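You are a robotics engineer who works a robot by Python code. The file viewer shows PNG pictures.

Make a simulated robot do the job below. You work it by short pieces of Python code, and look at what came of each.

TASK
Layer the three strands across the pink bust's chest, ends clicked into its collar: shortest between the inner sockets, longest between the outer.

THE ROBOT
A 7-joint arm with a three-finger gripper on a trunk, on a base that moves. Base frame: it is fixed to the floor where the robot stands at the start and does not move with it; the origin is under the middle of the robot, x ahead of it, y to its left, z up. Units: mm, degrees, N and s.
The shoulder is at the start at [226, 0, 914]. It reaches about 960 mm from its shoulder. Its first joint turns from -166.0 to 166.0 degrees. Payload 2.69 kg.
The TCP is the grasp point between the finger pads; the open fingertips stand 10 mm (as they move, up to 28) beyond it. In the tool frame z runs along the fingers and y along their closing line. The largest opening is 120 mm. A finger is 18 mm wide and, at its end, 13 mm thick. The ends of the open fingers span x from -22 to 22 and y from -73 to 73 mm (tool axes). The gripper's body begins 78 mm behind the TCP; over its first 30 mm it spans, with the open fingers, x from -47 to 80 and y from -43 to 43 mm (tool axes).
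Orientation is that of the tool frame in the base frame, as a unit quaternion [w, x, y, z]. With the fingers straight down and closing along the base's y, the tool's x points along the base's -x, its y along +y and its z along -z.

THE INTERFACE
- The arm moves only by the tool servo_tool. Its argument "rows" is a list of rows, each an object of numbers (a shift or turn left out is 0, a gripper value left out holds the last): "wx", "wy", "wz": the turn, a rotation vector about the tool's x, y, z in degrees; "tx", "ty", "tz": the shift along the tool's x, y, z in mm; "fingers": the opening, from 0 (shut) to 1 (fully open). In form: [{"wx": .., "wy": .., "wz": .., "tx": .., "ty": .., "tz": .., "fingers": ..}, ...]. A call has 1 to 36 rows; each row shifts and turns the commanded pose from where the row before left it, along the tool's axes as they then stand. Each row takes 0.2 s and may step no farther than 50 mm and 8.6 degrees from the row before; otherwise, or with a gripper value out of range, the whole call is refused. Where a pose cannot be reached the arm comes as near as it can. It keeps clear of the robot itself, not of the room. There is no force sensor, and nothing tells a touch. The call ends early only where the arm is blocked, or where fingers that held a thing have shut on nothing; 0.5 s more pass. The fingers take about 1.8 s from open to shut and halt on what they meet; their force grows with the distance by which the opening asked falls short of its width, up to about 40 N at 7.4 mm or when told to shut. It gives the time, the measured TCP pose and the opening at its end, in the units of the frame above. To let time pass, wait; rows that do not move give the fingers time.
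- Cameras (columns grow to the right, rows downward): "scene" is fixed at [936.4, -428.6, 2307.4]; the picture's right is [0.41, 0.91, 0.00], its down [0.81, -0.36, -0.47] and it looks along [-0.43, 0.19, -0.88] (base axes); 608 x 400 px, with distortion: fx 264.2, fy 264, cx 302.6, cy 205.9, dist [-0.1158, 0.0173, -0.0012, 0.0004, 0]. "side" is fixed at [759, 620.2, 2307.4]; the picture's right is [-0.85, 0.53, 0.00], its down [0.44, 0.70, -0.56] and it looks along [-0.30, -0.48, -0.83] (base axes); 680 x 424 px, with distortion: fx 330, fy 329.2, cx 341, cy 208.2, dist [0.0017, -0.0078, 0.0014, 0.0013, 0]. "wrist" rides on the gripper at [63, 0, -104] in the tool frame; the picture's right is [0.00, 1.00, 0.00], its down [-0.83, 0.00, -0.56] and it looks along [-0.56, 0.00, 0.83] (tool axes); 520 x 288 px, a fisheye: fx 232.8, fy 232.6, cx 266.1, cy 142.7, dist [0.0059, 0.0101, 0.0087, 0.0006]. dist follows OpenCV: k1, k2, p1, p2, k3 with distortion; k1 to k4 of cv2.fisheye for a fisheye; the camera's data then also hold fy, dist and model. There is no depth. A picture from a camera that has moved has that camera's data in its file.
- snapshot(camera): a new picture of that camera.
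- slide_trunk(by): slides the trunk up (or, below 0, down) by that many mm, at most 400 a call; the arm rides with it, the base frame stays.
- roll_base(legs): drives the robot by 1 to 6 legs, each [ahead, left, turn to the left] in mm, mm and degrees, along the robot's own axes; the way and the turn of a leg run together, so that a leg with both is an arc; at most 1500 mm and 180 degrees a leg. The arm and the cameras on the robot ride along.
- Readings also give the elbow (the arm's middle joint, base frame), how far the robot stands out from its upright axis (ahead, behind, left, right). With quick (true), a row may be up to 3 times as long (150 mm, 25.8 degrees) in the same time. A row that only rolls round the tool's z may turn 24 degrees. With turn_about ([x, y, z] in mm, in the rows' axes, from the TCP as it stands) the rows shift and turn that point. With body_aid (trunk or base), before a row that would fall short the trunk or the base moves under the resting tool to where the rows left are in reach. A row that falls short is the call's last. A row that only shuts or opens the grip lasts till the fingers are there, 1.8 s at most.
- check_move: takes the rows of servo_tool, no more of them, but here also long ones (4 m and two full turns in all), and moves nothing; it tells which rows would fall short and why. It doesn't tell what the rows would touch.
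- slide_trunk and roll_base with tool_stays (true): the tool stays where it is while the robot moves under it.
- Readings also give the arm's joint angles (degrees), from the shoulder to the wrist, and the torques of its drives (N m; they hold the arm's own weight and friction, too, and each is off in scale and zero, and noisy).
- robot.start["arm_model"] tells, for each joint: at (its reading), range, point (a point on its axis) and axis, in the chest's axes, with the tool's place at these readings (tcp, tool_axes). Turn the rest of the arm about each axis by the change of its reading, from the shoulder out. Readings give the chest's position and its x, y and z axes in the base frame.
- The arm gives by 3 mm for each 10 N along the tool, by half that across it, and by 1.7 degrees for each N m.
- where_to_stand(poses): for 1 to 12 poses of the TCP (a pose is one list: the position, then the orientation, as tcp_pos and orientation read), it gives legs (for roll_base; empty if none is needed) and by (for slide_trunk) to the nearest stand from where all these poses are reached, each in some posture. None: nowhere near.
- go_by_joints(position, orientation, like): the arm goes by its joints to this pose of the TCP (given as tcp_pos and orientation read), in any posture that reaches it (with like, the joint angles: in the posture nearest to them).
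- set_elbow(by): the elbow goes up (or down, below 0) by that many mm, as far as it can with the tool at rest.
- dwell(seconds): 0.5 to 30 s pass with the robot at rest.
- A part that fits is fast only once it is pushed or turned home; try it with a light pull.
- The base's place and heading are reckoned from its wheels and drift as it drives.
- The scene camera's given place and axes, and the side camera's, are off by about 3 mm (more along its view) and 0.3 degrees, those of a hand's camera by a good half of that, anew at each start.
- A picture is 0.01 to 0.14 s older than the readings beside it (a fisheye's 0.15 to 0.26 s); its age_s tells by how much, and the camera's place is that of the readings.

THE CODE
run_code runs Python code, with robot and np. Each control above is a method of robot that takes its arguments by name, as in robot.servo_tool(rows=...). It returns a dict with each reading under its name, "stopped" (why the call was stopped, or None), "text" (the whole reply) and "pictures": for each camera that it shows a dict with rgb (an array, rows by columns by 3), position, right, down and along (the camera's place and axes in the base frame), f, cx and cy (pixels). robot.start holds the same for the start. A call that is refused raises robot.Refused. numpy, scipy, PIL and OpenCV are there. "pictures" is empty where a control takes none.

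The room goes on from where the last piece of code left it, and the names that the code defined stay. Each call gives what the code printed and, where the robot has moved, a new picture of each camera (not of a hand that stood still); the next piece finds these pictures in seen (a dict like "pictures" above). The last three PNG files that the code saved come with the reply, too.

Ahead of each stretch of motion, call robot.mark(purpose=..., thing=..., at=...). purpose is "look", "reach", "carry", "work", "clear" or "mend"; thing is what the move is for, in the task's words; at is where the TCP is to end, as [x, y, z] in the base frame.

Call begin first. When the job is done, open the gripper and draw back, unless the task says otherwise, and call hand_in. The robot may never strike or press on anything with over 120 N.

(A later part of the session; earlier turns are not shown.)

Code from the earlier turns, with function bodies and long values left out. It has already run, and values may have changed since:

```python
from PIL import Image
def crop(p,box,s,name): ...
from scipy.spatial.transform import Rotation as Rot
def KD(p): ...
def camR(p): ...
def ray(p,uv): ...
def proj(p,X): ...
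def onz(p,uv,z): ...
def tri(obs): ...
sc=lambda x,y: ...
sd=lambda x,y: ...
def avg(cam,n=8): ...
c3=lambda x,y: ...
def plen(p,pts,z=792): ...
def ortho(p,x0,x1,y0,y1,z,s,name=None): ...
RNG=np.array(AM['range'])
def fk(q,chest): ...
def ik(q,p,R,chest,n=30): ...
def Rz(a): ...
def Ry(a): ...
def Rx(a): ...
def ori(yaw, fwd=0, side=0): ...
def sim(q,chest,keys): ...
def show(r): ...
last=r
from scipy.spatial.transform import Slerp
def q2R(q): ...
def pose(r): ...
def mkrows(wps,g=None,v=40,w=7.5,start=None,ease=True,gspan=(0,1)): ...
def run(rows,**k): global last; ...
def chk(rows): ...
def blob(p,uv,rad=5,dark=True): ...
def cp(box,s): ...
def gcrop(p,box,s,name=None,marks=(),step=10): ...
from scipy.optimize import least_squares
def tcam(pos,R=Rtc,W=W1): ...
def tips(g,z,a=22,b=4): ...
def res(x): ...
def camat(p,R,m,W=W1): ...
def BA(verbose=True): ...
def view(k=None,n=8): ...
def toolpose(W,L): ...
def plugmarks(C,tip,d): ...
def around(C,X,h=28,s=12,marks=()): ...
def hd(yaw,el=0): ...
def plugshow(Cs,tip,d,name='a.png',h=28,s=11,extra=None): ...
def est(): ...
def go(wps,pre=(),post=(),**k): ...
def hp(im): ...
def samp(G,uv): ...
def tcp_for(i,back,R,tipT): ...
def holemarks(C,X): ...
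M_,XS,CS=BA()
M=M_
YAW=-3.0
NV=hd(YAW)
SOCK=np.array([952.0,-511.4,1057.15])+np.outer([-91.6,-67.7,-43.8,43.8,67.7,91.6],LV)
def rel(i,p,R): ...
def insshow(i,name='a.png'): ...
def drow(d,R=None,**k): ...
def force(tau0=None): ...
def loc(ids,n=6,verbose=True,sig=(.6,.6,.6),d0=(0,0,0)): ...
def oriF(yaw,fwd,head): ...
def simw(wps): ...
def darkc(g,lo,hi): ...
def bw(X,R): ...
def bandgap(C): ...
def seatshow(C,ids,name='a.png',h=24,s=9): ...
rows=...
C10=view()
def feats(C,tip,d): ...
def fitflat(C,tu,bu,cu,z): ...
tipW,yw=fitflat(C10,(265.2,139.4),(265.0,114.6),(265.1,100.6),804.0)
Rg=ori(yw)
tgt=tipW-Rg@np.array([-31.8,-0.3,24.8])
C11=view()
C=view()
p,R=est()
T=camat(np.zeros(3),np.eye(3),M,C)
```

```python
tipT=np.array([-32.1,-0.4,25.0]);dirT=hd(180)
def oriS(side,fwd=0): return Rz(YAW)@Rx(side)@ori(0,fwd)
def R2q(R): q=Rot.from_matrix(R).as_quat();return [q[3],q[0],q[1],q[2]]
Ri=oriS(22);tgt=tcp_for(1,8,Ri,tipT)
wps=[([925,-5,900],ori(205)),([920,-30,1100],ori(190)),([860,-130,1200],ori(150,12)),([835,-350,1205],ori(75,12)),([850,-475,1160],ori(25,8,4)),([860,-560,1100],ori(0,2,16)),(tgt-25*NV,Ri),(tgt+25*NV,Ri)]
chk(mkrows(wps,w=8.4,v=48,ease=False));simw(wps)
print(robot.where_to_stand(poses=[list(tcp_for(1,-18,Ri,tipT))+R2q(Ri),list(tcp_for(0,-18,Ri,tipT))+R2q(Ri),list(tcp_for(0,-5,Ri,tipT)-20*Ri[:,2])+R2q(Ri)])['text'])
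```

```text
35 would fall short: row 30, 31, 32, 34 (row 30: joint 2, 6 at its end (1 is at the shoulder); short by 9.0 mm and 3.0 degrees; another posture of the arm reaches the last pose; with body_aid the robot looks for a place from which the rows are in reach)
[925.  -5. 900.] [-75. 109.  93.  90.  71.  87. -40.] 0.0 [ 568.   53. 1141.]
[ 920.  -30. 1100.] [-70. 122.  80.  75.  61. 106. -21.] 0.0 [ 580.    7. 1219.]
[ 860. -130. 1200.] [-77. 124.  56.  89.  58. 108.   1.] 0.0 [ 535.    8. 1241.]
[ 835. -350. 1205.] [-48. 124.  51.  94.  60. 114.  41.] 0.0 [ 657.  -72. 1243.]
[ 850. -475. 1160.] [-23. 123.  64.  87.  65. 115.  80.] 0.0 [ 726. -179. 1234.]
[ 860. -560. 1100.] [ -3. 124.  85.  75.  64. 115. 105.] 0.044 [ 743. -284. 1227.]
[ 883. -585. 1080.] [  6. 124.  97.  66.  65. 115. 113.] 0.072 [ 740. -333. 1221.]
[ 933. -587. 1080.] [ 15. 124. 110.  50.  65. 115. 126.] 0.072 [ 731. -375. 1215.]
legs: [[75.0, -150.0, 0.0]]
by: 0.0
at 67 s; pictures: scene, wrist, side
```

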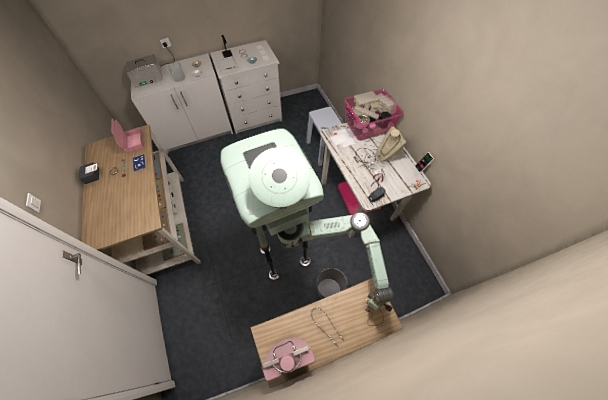

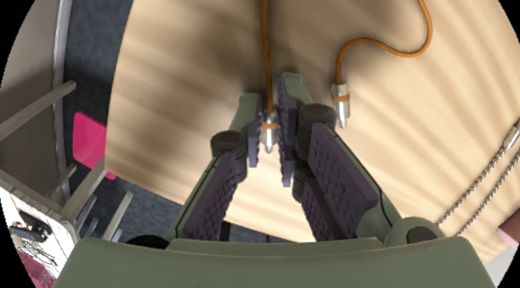

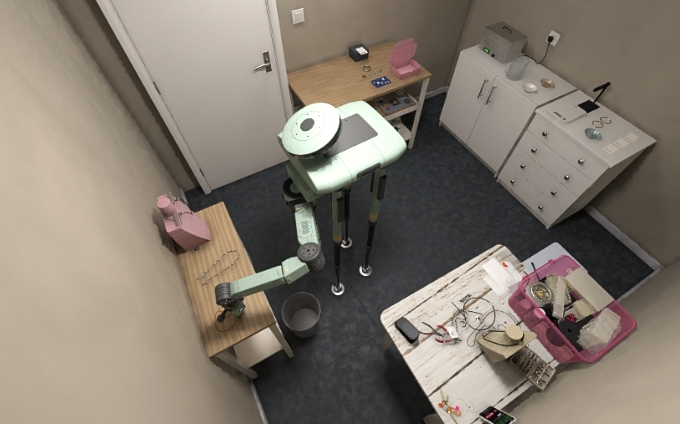

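```python
def simq(q,ch,wps,n=14):
    p_,R_=fk(q,ch)[:2];out=[]
    for pn,Rn in wps:
        sl=Slerp([0,1],Rot.from_matrix([R_,Rn]));me=0
        for s in np.linspace(0,1,n)[1:]: q,e=ik(q,p_+(np.array(pn)-p_)*s,sl(s).as_matrix(),ch,6);me=max(me,e)
        p_,R_=np.array(pn,float),Rn;out.append((q.round(0),round(me,3),fk(q,ch)[2][3].round(0)))
    return out
ch0=np.array(last['chest position']);qn=simq(np.array(last['joint angles']),ch0,wps[:3])[-1][0]
Rl=oriS(-12)
rest=[([835,-350,1205],ori(75,12)),([850,-475,1160],ori(25,8,4)),(tcp_for(1,-18,Ri,tipT),Ri),([835,-515,829],ori(90,8)),([998,-280,829],ori(12)),([850,-400,1100],ori(5)),(tcp_for(0,-18,Ri,tipT),Ri),([820,-430,829],ori(90,0)),(tcp_for(5,-18,Rl,tipT),Rl)]
for dx,dy in((0,-150),(0,-220),(60,-150),(60,-220),(110,-150),(110,-200)):
    o=simq(qn,ch0+[dx,dy,0],rest);print(dx,dy)
    for i in(2,3,4,6,8):print('   ',i,*o[i])
```

```text
0 -150
    2 [-16. 124.  90.  77.  69. 115. 124.] 0.038 [ 741. -367. 1225.]
    3 [-48. 121.  99. 129.  78.  63.  13.] 0.0 [ 677. -207. 1205.]
    4 [-57. 104. 100.  87.  75.  82. 140.] 0.0 [ 666. -143. 1108.]
    6 [-12. 124.  91.  74.  69. 115. 122.] 0.046 [ 744. -387. 1223.]
    8 [-53. 113.  70.  84.  58. 103. 140.] 0.0 [ 670. -176. 1173.]
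0 -220
    2 [-27. 124.  85.  83.  70. 115. 127.] 0.026 [ 725. -380. 1226.]
    3 [-61. 116.  95. 131.  81.  67.  21.] 0.0 [ 632. -218. 1178.]
    4 [-61. 102.  98.  81.  77.  84. 149.] 0.0 [ 648. -195. 1092.]
    6 [-24. 124.  86.  82.  69. 115. 125.] 0.031 [ 730. -398. 1227.]
    8 [-58. 111.  69.  82.  60. 106. 148.] 0.0 [ 648. -222. 1164.]
60 -150
    2 [-22. 124.  82.  90.  65. 115. 113.] 0.057 [ 792. -336. 1228.]
    3 [-52. 122.  94. 139.  80.  63.   4.] 0.0 [ 722. -195. 1210.]
    4 [-65. 105.  97. 101.  76.  80. 135.] 0.0 [ 681. -114. 1115.]
    6 [-19. 124.  83.  88.  64. 114. 112.] 0.075 [ 796. -354. 1228.]
    8 [-59. 110.  63.  97.  56. 104. 133.] 0.0 [ 702. -145. 1160.]
60 -220
    2 [-34. 123.  77.  96.  65. 115. 118.] 0.043 [ 769. -349. 1228.]
    3 [-67. 117.  92. 142.  82.  66.  15.] 0.0 [ 663. -206. 1188.]
    4 [-70. 103.  96.  95.  77.  83. 144.] 0.0 [ 656. -167. 1102.]
    6 [-30. 123.  78.  95.  65. 115. 116.] 0.056 [ 778. -365. 1227.]
    8 [-66. 108.  62.  94.  58. 107. 141.] 0.0 [ 672. -192. 1150.]
110 -150
    2 [-26. 124.  76.  99.  60. 115. 105.] 0.061 [ 835. -320. 1231.]
    3 [-52. 119.  90. 144.  79.  68.  -1.] 0.053 [ 776. -188. 1196.]
    4 [-73. 104.  94. 111.  78.  81. 131.] 0.0 [ 692.  -93. 1111.]
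    6 [-22. 123.  77.  97.  61. 115. 103.] 0.081 [ 844. -338. 1226.]
    8 [-61. 104.  55. 106.  57. 108. 124.] 0.0 [ 745. -127. 1128.]
110 -200
    2 [-34. 124.  73. 103.  60. 115. 109.] 0.047 [ 815. -328. 1233.]
    3 [-64. 116.  89. 146.  80.  68.   8.] 0.052 [ 726. -191. 1184.]
    4 [-77. 102.  93. 107.  79.  84. 138.] 0.021 [ 670. -131. 1098.]
    6 [-31. 124.  74. 102.  60. 115. 107.] 0.061 [ 825. -346. 1232.]
    8 [-68. 104.  55. 105.  56. 110. 132.] 0.0 [ 713. -158. 1128.]
at 67 s; pictures: none, as the robot has not moved
```

```python
from scipy.optimize import minimize
def margin(p_,R_,ch,qi):
    def eq(x):
        pc,Rc,_,_=fk(x[:7]*10,ch);return np.r_[(pc-p_)/100,Rot.from_matrix(R_@Rc.T).as_rotvec()*3]
    ine=lambda x:np.r_[x[:7]*10-RNG[:,0]-x[7],RNG[:,1]-x[:7]*10-x[7]*np.array([1,.3,1,1,1,1,1])]
    s=minimize(lambda x:-x[7]*.1,np.r_[np.array(qi)/10,0],constraints=[{'type':'eq','fun':eq},{'type':'ineq','fun':ine}],method='SLSQP',options={'maxiter':40})
    return round(s.x[7],1),(s.x[:7]*10).round(0)
R18=oriS(19);Rl=oriS(-10)
for dx,dy in((0,0),(0,-150),(0,-220),(0,-290),(-40,-150),(-40,-220),(-80,-150),(-80,-220)):
    ch=ch0+[dx,dy,11]
    print(dx,dy,margin(tcp_for(0,-10,R18,tipT),R18,ch,[-12,120,91,74,69,112,122]),margin(tcp_for(1,10,R18,tipT),R18,ch,[-12,120,91,74,69,112,122])[0],margin(tcp_for(5,-18,Rl,tipT),Rl,ch,[-58,111,69,82,60,106,148]),margin(np.array([998,-280,829.]),ori(12),ch,[-61,102,98,81,77,84,149])[0])
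```

```text
0 0 (np.float64(0.1), array([ 18., 124., 112.,  46.,  62., 115., 126.])) -0.3 (np.float64(19.1), array([-36., 118.,  78.,  84.,  56.,  96., 127.])) 40.7
0 -150 (np.float64(0.6), array([-14., 124.,  90.,  76.,  67., 114., 121.])) 0.6 (np.float64(17.7), array([-54., 119.,  77.,  86.,  53.,  97., 143.])) 32.5
0 -220 (np.float64(1.3), array([-26., 124.,  85.,  84.,  67., 114., 124.])) 1.4 (np.float64(16.5), array([-61., 119.,  79.,  84.,  53.,  99., 152.])) 24.3
0 -290 (np.float64(2.3), array([-37., 123.,  81.,  89.,  68., 113., 129.])) 2.5 (np.float64(12.2), array([-64., 116.,  78.,  79.,  56., 103., 160.])) 14.3
-40 -150 (np.float64(1.2), array([ -9., 124.,  96.,  66.,  69., 114., 128.])) 1.1 (np.float64(16.7), array([-48., 119.,  82.,  76.,  54.,  98., 148.])) 28.7
-40 -220 (np.float64(1.9), array([-21., 123.,  90.,  75.,  70., 113., 131.])) 1.9 (np.float64(15.5), array([-54., 119.,  84.,  74.,  54.,  99., 156.])) 20.1
-80 -150 (np.float64(2.2), array([ -3., 123., 104.,  54.,  69., 113., 137.])) 1.9 (np.float64(15.6), array([-41., 119.,  88.,  65.,  55.,  99., 153.])) 23.7
-80 -220 (np.float64(2.7), array([-15., 123.,  97.,  63.,  71., 112., 138.])) 2.6 (np.float64(12.2), array([-45., 117.,  85.,  62.,  58., 103., 160.])) 14.4
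at 67 s; pictures: none, as the robot has not moved
```

```python
robot.mark(purpose='carry',thing='middle strand',at=(p+[0,0,11]).tolist())
last=robot.slide_trunk(by=11.5);print(last['text'])
for ph,fw in((18,1),(19,1),(20,1)):
    Ri=oriS(ph,fw);tgt=tcp_for(1,8,Ri,tipT)
    wps=[([925,-5,900],ori(205)),([920,-30,1100],ori(190)),([860,-130,1200],ori(150,12)),([835,-350,1205],ori(75,12)),([850,-475,1160],ori(25,8,4)),([860,-560,1100],ori(0,4,12)),(tgt-25*NV,Ri),(tgt+26*NV,Ri)]
    chk(mkrows(wps,w=8.4,v=48,ease=False))
```

```text
time_s: 67.5
tcp_pos: [911.7, 1.2, 840.0]
orientation: [0.0, 0.976, 0.217, 0.001]
finger_gap: 10.5
joint angles: [-76.7, 104.4, 97.7, 94.5, 76.2, 81.3, -40.9]
joint torques: [-0.22, 20.39, -10.63, -2.5, -0.11, 0.08, 0.01]
elbow: [559.8, 64.7, 1118.9]
trunk travel left (down, up): [-612.0, 1.0]
robot x, y, heading: [217.9, -265.8, 0.2]
stands out: [777.0, 306.0, 401.0, 306.0]
chest position: [344.8, -266.8, 1035.8]
chest axes: [[1.0, 0.0001, 0.0], [-0.0001, 1.0, 0.0], [0.0, 0.0, 1.0]]
34 every row is in reach
34 every row is in reach
34 would fall short: row 33 (row 33: joint 2, 6 at its end (1 is at the shoulder); short by 9.0 mm and 2.0 degrees; another posture of the arm reaches the last pose; with body_aid the robot looks for a place from which the rows are in reach)
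at 68 s; pictures: scene, wrist, side
```

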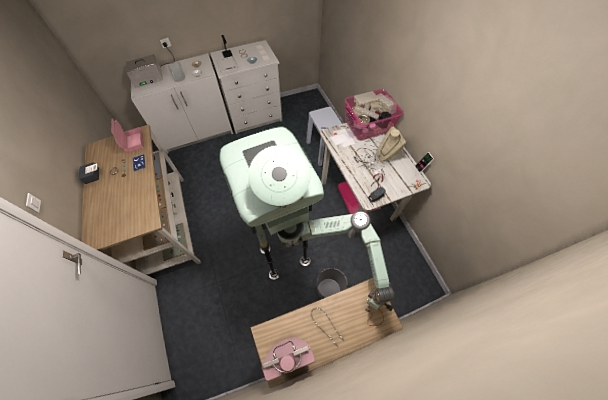

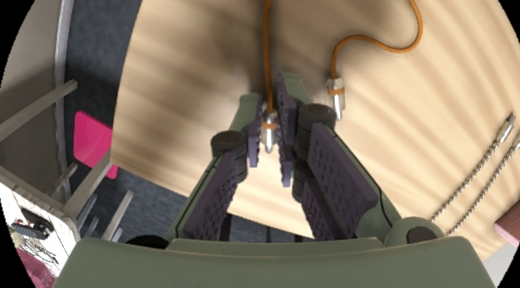

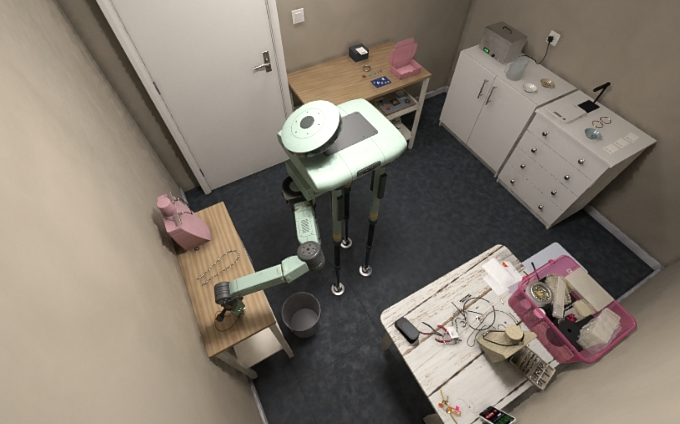

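```python
Ri=oriS(18,1)
wps=[([925,-5,900],ori(205)),([925,-25,1100],ori(190,2)),([880,-100,1200],ori(155,12)),([840,-300,1208],ori(85,12)),([845,-430,1200],ori(42,11,2)),([848,-462,1185],ori(28,10,3))]
rows=mkrows(wps,w=8.2,v=40,start=est());chk(rows)
robot.mark(purpose='carry',thing='middle strand to the right middle socket',at=[848,-462,1185])
run(rows)
C=view();D1=avg('side');S1=avg('scene')
Image.fromarray(np.hstack([gcrop(S1,(245,310,325,390),8),gcrop(D1,(155,185,235,265),8)])).save('a.png')
```

```text
28 every row is in reach
{'stopped': None, 'time_s': 73.5, 'tcp_pos': [847.5, -460.1, 1185.0], 'orientation': [0.089, -0.239, 0.967, 0.003], 'finger_gap': 10.5, 'joint angles': [-26.4, 123.1, 61.0, 88.6, 65.1, 115.2, 77.9], 'joint torques': [0.36, 15.33, -8.35, -4.37, 0.15, -0.06, 0.03], 'elbow': [720.3, -163.5, 1248.3], 'chest position': [344.9, -266.8, 1035.5]}
at 74 s; pictures: scene, wrist, side, a.png
```

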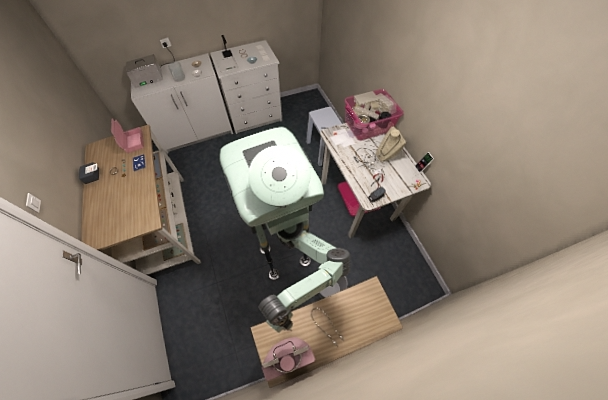

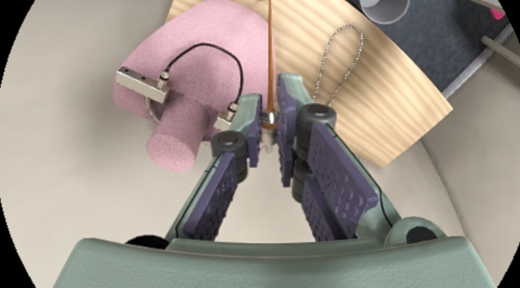

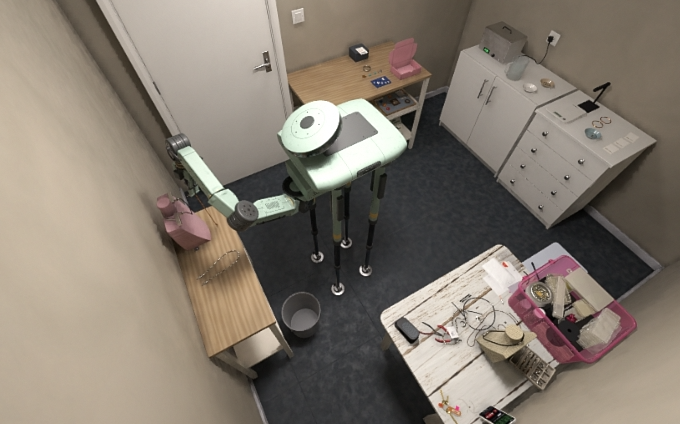

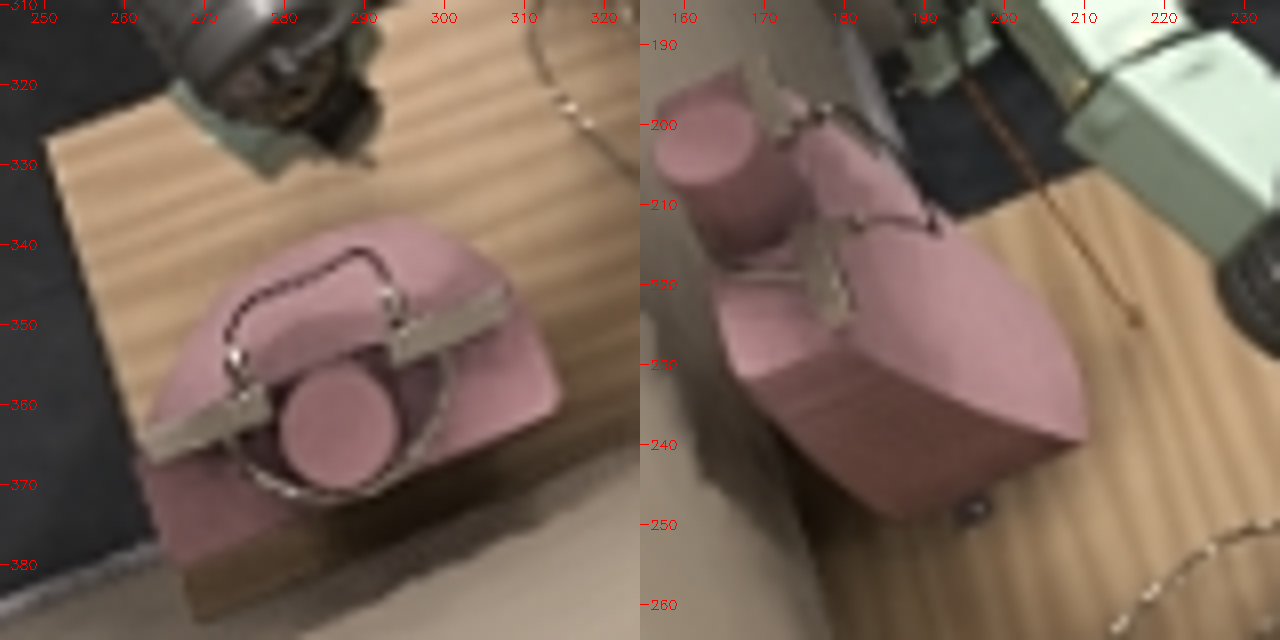

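```python
d_=ray(D1,(216.5,225));print(D1['position']+d_*(-476-D1['position'][1])/d_[1])
tgt=tcp_for(1,26,Ri,tipT)
wps=[([849,-466,1160],ori(25,8,4)),([850,-505,1125],ori(14,6,8)),([856,-565,1095],ori(2,3,14)),(tgt-16*NV,Ri),(tgt,Ri)]
rows=mkrows(wps,w=6,v=20,start=est());chk(rows)
robot.mark(purpose='carry',thing='middle strand to the right middle socket',at=tgt.tolist())
run(rows)
C=view();p,R=est();print(rel(1,p,R));tau0=np.array(last['joint torques'])
gcrop(C,(180,90,480,250),5,'a.png',sum([holemarks(C,s_) for s_ in SOCK],[]))
```

```text
[ 835.832 -476.     849.578]
11 every row is in reach
{'stopped': None, 'time_s': 77.4, 'tcp_pos': [888.9, -581.1, 1082.3], 'orientation': [0.017, 0.027, 0.987, 0.156], 'finger_gap': 10.5, 'joint angles': [5.0, 123.5, 95.4, 65.7, 65.7, 115.1, 113.8], 'joint torques': [0.47, 21.28, -7.21, -4.42, 0.32, 0.6, 0.07], 'elbow': [742.1, -329.2, 1231.3], 'chest position': [344.7, -267.8, 1035.1]}
[-25.323   1.331   2.039]
at 78 s; pictures: scene, wrist, side, a.png
```

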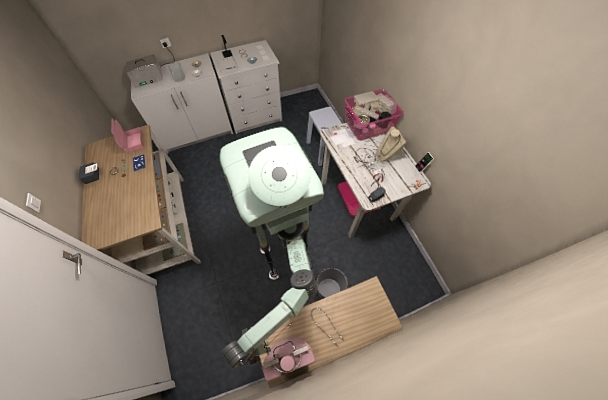

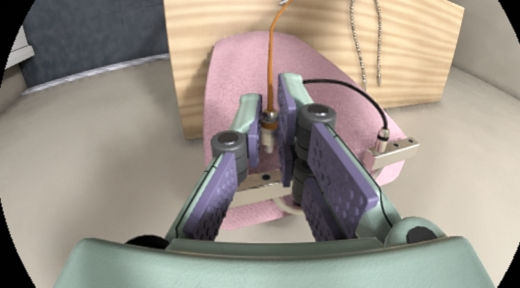

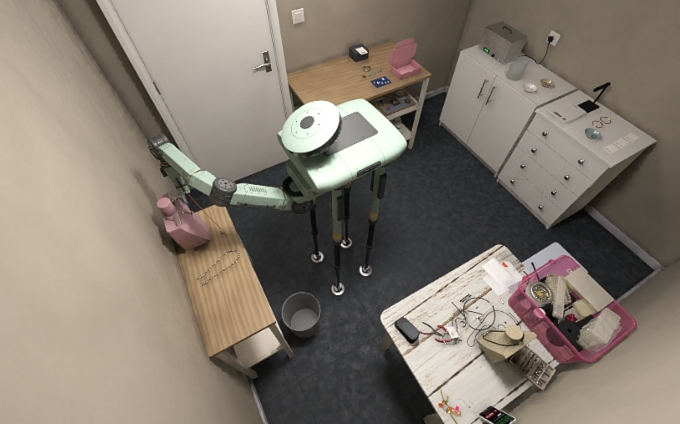

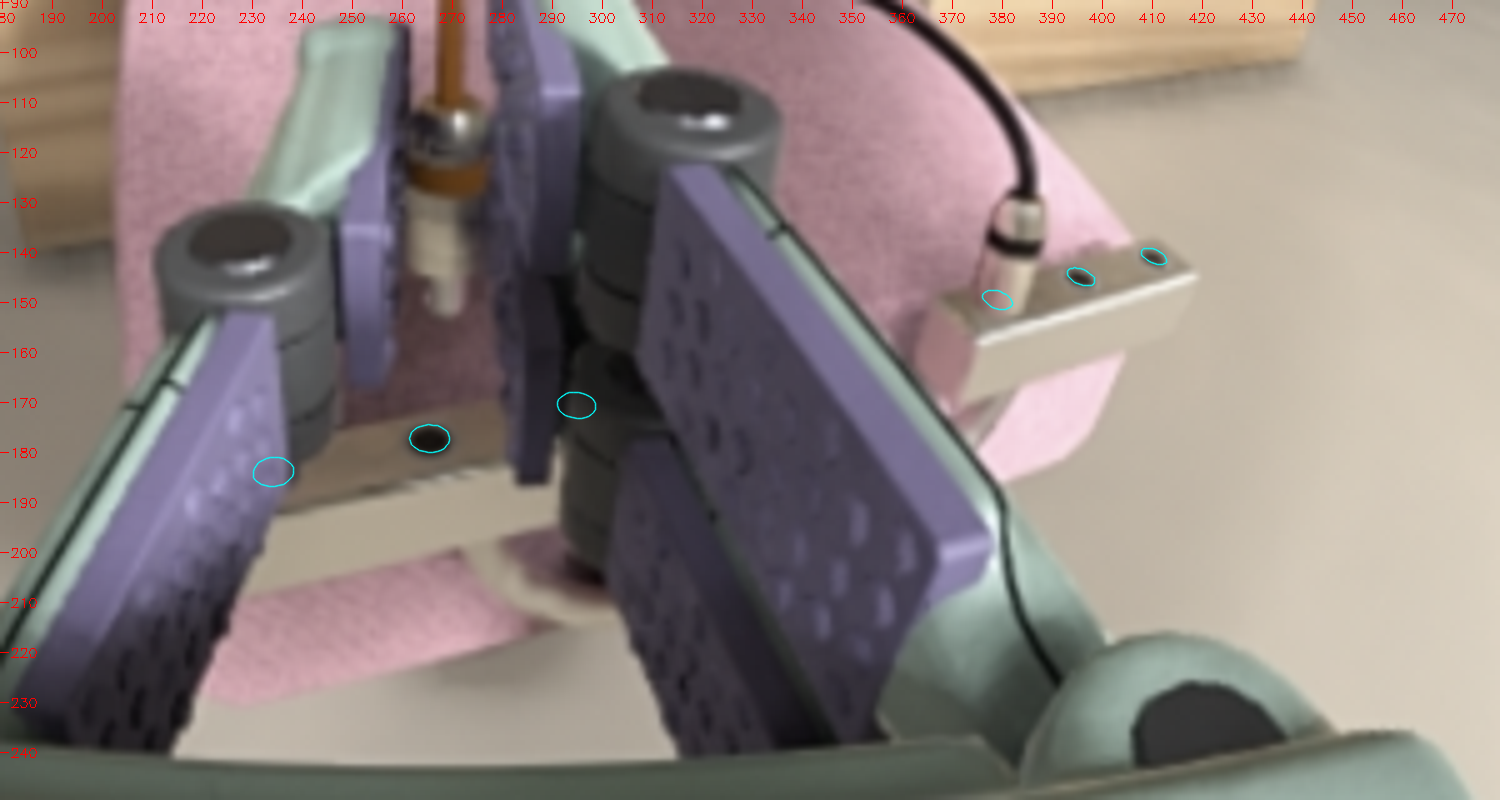

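```python
def loc(ids,n=6,verbose=True,sig=(.6,.6,.6),d0=(0,0,0)):
    C=view(n=n);p,R=est();p=p+np.array(d0);C=camat(p,R,M,C)
    hs={i:blob(C,proj(C,SOCK[i]),rad=min(5.4,900/np.linalg.norm(SOCK[i]-C['position']))) for i in ids}
    def res(d):
        Cc=camat(p+d,R,M,C);return np.r_[np.concatenate([(proj(Cc,SOCK[i])-u)/.25 for i,u in hs.items()]),d/np.array(sig)]
    s=least_squares(res,np.zeros(3),loss='soft_l1')
    if verbose: print('loc d',s.x+d0,'res px',(s.fun[:-3]*.25).round(1))
    return camat(p+s.x,R,M,C),p+s.x,R
C,p,R=loc([1,4,5]);e=rel(1,p,R);print(e)
run([drow([4,-e[1]*.6,-(e[2]-.5)*.6]),drow([6,-e[1]*.4,-(e[2]-.5)*.4]),drow([6,0,0]),drow([-e[0]-21,0,0])])
C,p,R=loc([1,4,5]);e=rel(1,p,R);print(e,force());insshow(1)
```

```text
loc d [ 0.01  -0.218  0.259] res px [-0.1  0.   0.1 -0.  -0.  -0. ]
[-25.3     1.114   2.299]
{'stopped': None, 'time_s': 78.9, 'tcp_pos': [909.9, -584.8, 1080.8], 'orientation': [0.017, 0.026, 0.987, 0.156], 'finger_gap': 10.5, 'joint angles': [7.6, 122.8, 98.3, 60.2, 67.1, 115.0, 117.8], 'joint torques': [-0.14, 22.36, -7.25, -4.3, 0.21, 0.43, 0.04], 'elbow': [742.6, -342.6, 1226.3], 'chest position': [344.8, -267.8, 1035.1]}
loc d [-0.325 -0.943  0.827] res px [-0.2  0.   0.2  0.   0.  -0.1]
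[-4.84  -2.169  0.602] [ 0.1 -0.4 -0.3]
at 79 s; pictures: scene, wrist, side, a.png
```

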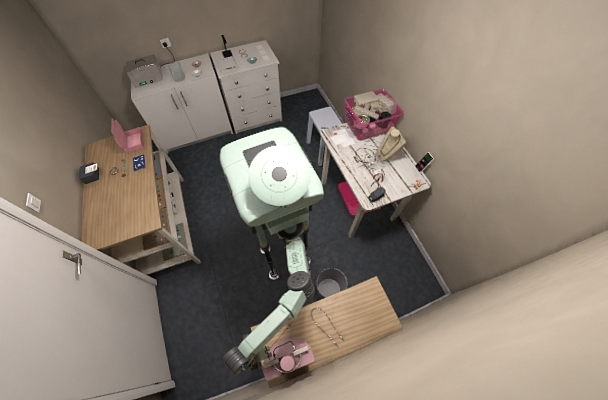

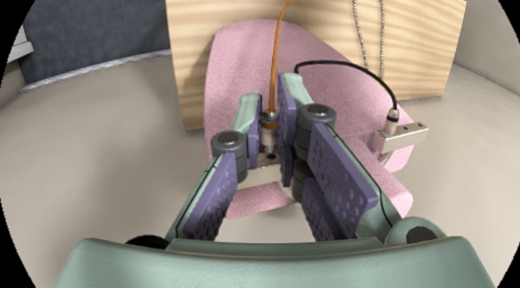

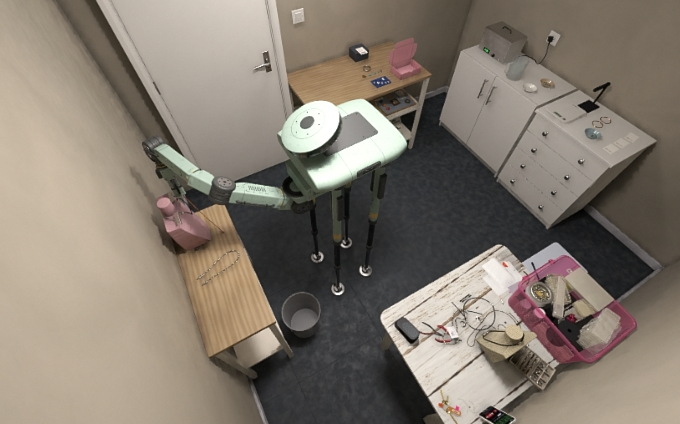

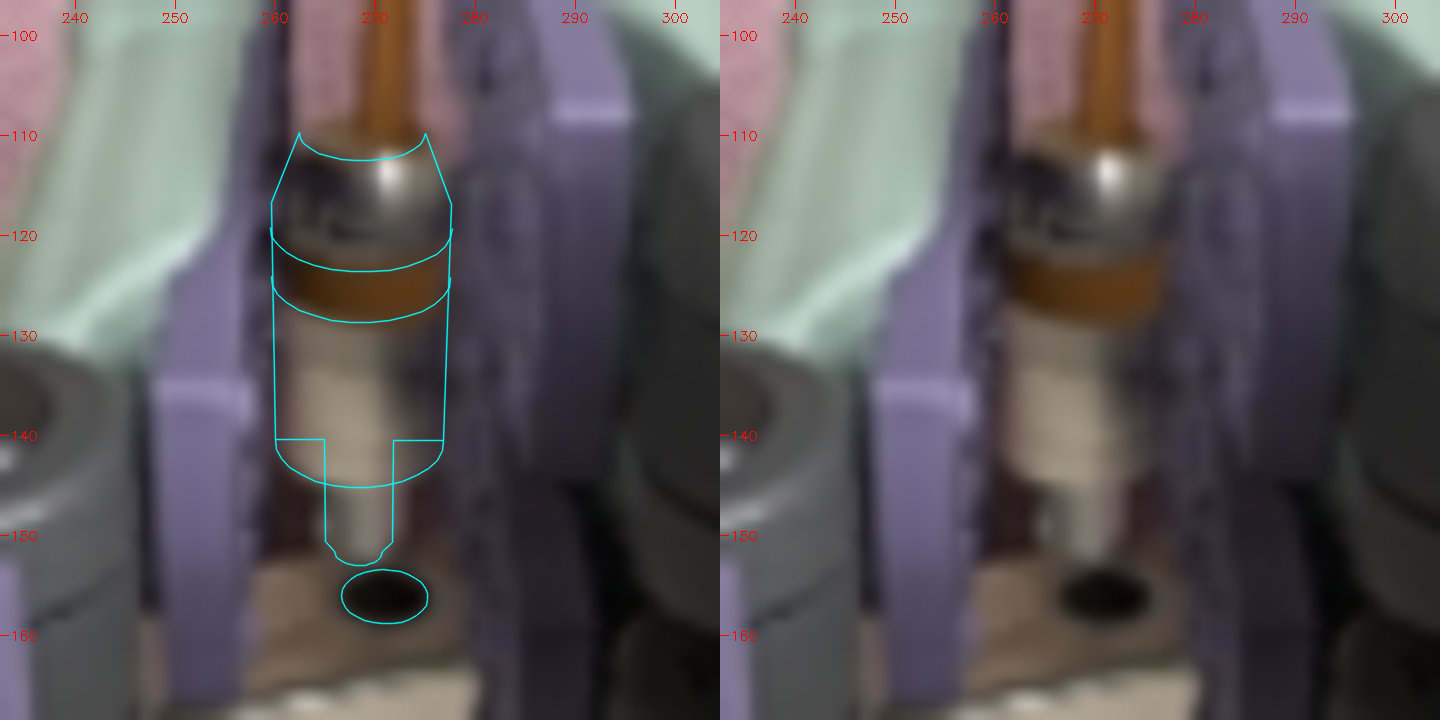

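```python
tau0=np.array(last['joint torques'])
robot.mark(purpose='work',thing='middle strand into the right middle socket',at=tcp_for(1,-9,Ri,tipT).tolist())
run([drow([2,1.5,-.2]),drow([2.2,0,0])])
C,p,R=loc([4,5],d0=(0,-.5,.5));e=rel(1,p,R);print(e,force());insshow(1)
```

```text
{'stopped': None, 'time_s': 79.6, 'tcp_pos': [914.5, -584.1, 1079.8], 'orientation': [0.016, 0.026, 0.987, 0.157], 'finger_gap': 10.5, 'joint angles': [7.8, 122.6, 98.5, 59.4, 67.5, 115.1, 118.4], 'joint torques': [-0.01, 22.43, -6.76, -4.04, 0.32, 0.42, -0.01], 'elbow': [744.6, -340.5, 1225.5], 'chest position': [344.9, -267.8, 1035.1]}
loc d [-0.761  0.122  0.709] res px [ 0.1  0.  -0.  -0.1]
[-1.5   -0.065 -0.227] [ 0.3  0.3 -0.7]
at 80 s; pictures: scene, wrist, side, a.png
```

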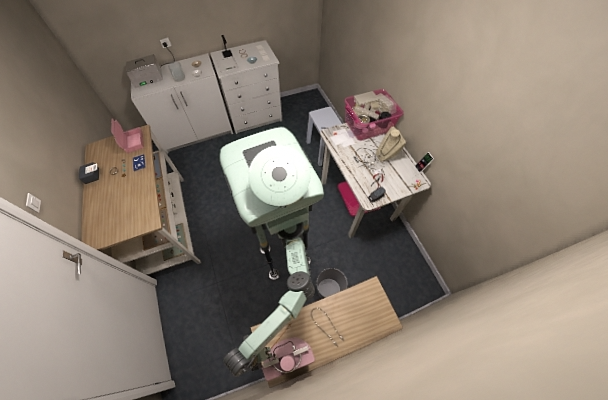

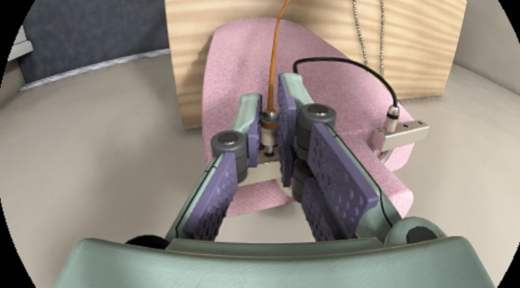

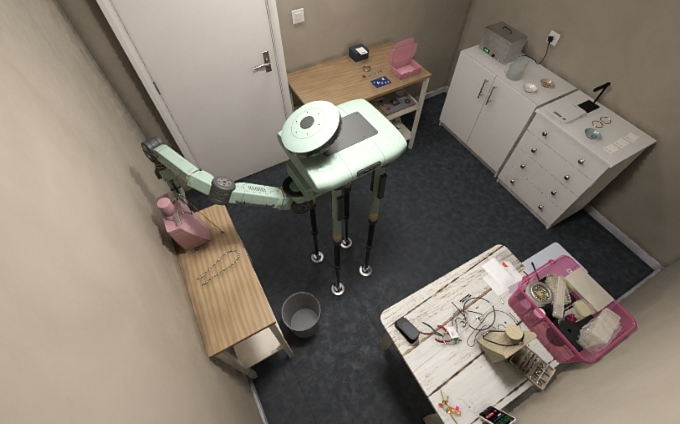

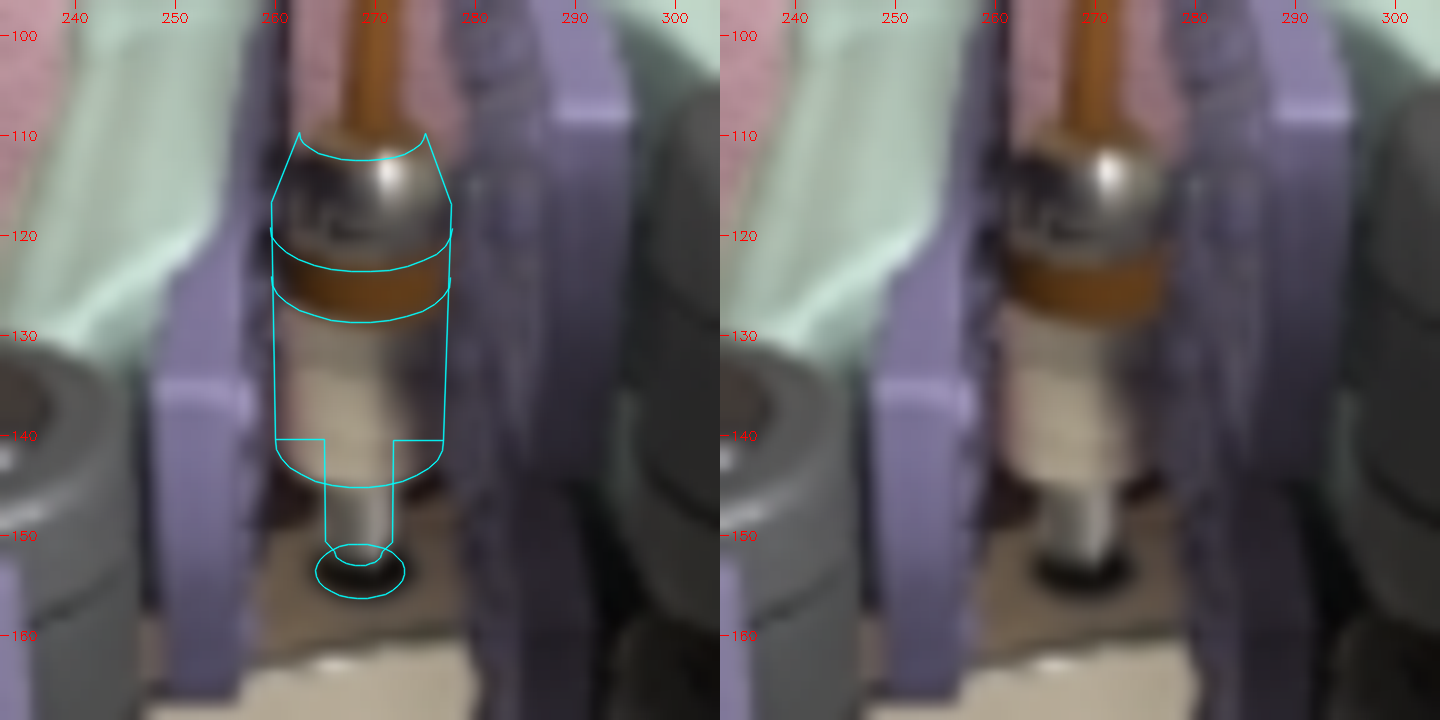

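```python
run([drow([2,0,0]),drow([2,0,0]),drow([2,0,0]),drow([1.5,0,0])])
C,p,R=loc([4,5],d0=(-.7,0,.7));e=rel(1,p,R);print(e,force());insshow(1)
```

```text
{'stopped': None, 'time_s': 80.7, 'tcp_pos': [919.5, -584.5, 1079.3], 'orientation': [0.013, 0.023, 0.987, 0.158], 'finger_gap': 10.5, 'joint angles': [9.0, 122.0, 99.2, 57.0, 68.2, 115.8, 119.7], 'joint torques': [0.76, 21.6, -6.45, -5.25, 1.04, -1.35, 0.16], 'elbow': [742.5, -350.1, 1222.7], 'chest position': [344.2, -267.4, 1035.2]}
loc d [-0.787  0.287  1.012] res px [ 0.1 -0.  -0.   0. ]
[ 3.92   0.266 -0.104] [ 6.6 -4.  -1.1]
at 81 s; pictures: scene, wrist, side, a.png
```

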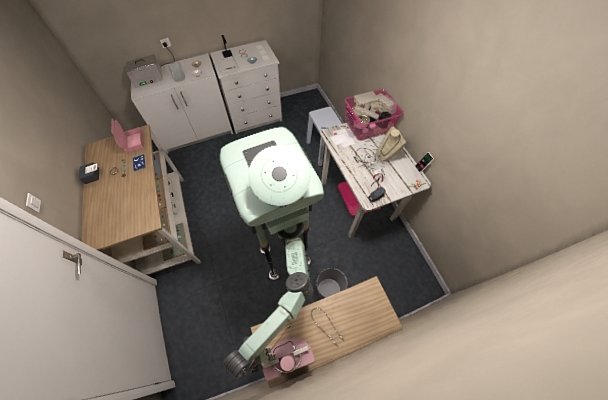

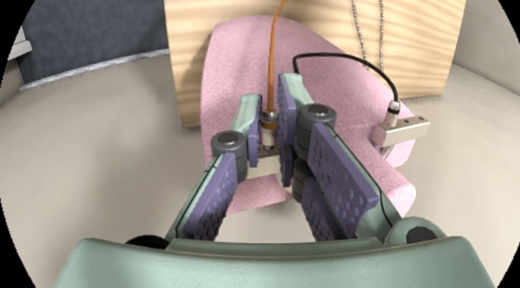

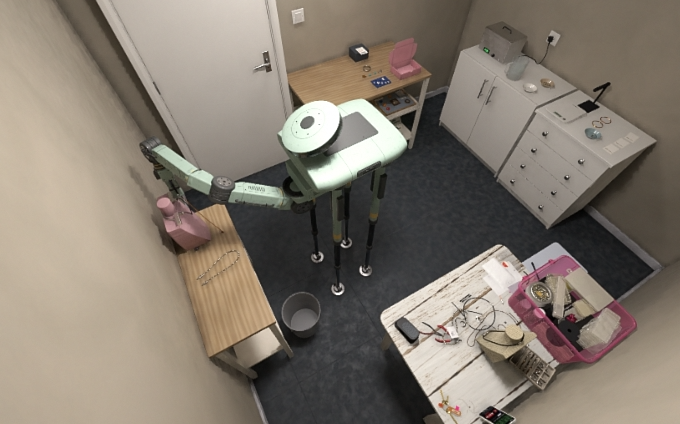

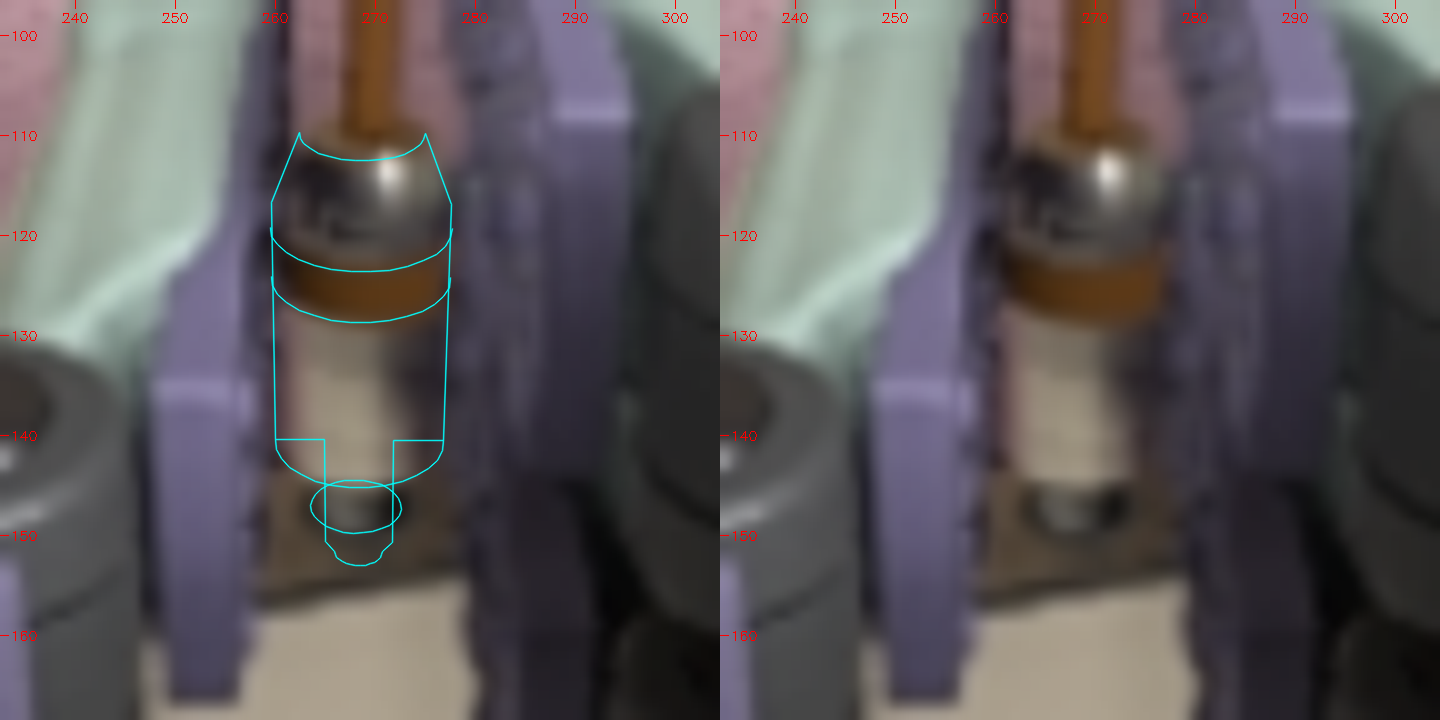

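```python
run([drow([2.5,.4,0]),drow([2.5,.2,0]),drow([2,0,0]),drow([2,0,0]),drow([1.6,0,0])])
C,p,R=loc([4,5],d0=(-.7,0,.7));e=rel(1,p,R);F=force();print(e,F);insshow(1)
```

```text
{'stopped': None, 'time_s': 81.8, 'tcp_pos': [924.7, -583.7, 1080.3], 'orientation': [0.004, 0.026, 0.987, 0.158], 'finger_gap': 10.5, 'joint angles': [10.5, 122.0, 101.4, 53.6, 67.3, 116.2, 122.3], 'joint torques': [-3.92, 24.25, -4.65, -9.33, 5.01, -3.83, 0.19], 'elbow': [744.2, -354.5, 1219.7], 'chest position': [343.6, -265.9, 1033.7]}
loc d [ 0.612 -0.357  0.694] res px [-0.1  0.1  0.   0. ]
[ 9.718  0.925 -0.54 ] [25.5 -4.6  4. ]
at 82 s; pictures: scene, wrist, side, a.png
```

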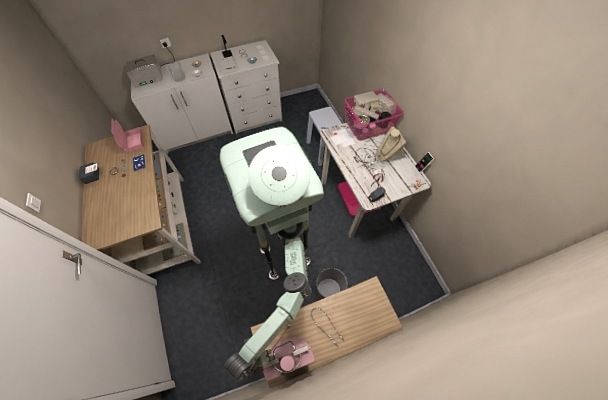

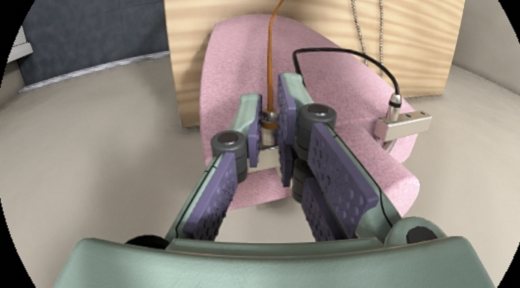

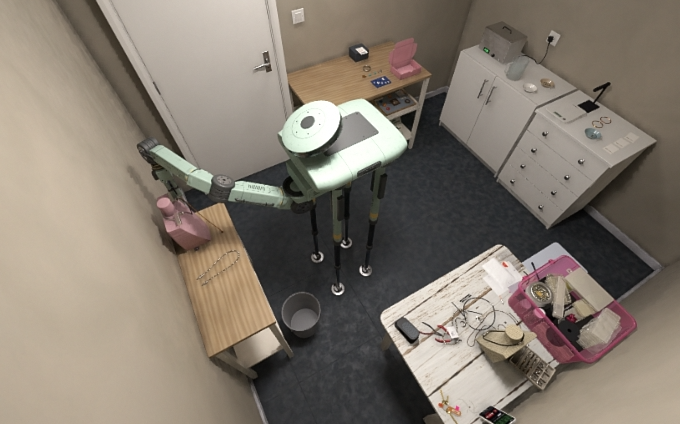

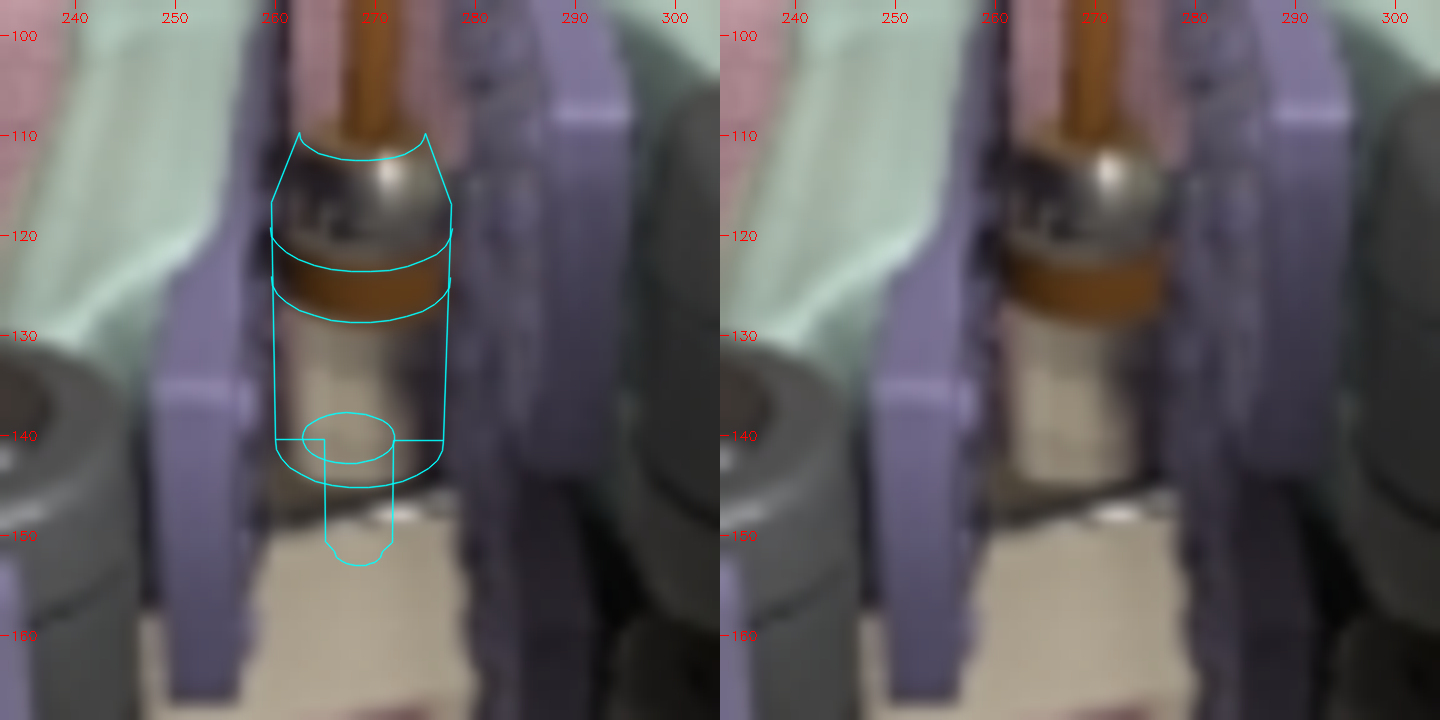

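```python
robot.mark(purpose='work',thing='middle strand, light pull on first end',at=(p-2*NV).tolist())
run([drow([-10.6*k,0,0]) for k in(.35,.35,.18,.12)])
C,p,R=loc([4,5],d0=(0,0,.7));e=rel(1,p,R);F=force();print(e,F);insshow(1)
Cc=C;D1=avg('side');S1=avg('scene')
Image.fromarray(np.hstack([gcrop(S1,(265,305,315,355),10),gcrop(D1,(190,205,240,255),10),gcrop(C,(255,0,305,50),10)])).save('b.png')
```

```text
{'stopped': None, 'time_s': 82.8, 'tcp_pos': [924.4, -584.4, 1080.4], 'orientation': [0.019, 0.026, 0.987, 0.156], 'finger_gap': 10.5, 'joint angles': [9.0, 122.9, 100.7, 57.0, 67.4, 114.5, 120.6], 'joint torques': [0.33, 21.78, -6.54, -3.6, -0.31, 0.95, 0.04], 'elbow': [741.1, -345.4, 1225.1], 'chest position': [344.5, -265.6, 1034.5]}
loc d [-0.272 -0.069  0.381] res px [-0.   0.   0.  -0.1]
[8.919 0.111 0.51 ] [-2.7  1.2 -1.9]
at 83 s; pictures: scene, wrist, side, a.png, b.png
```

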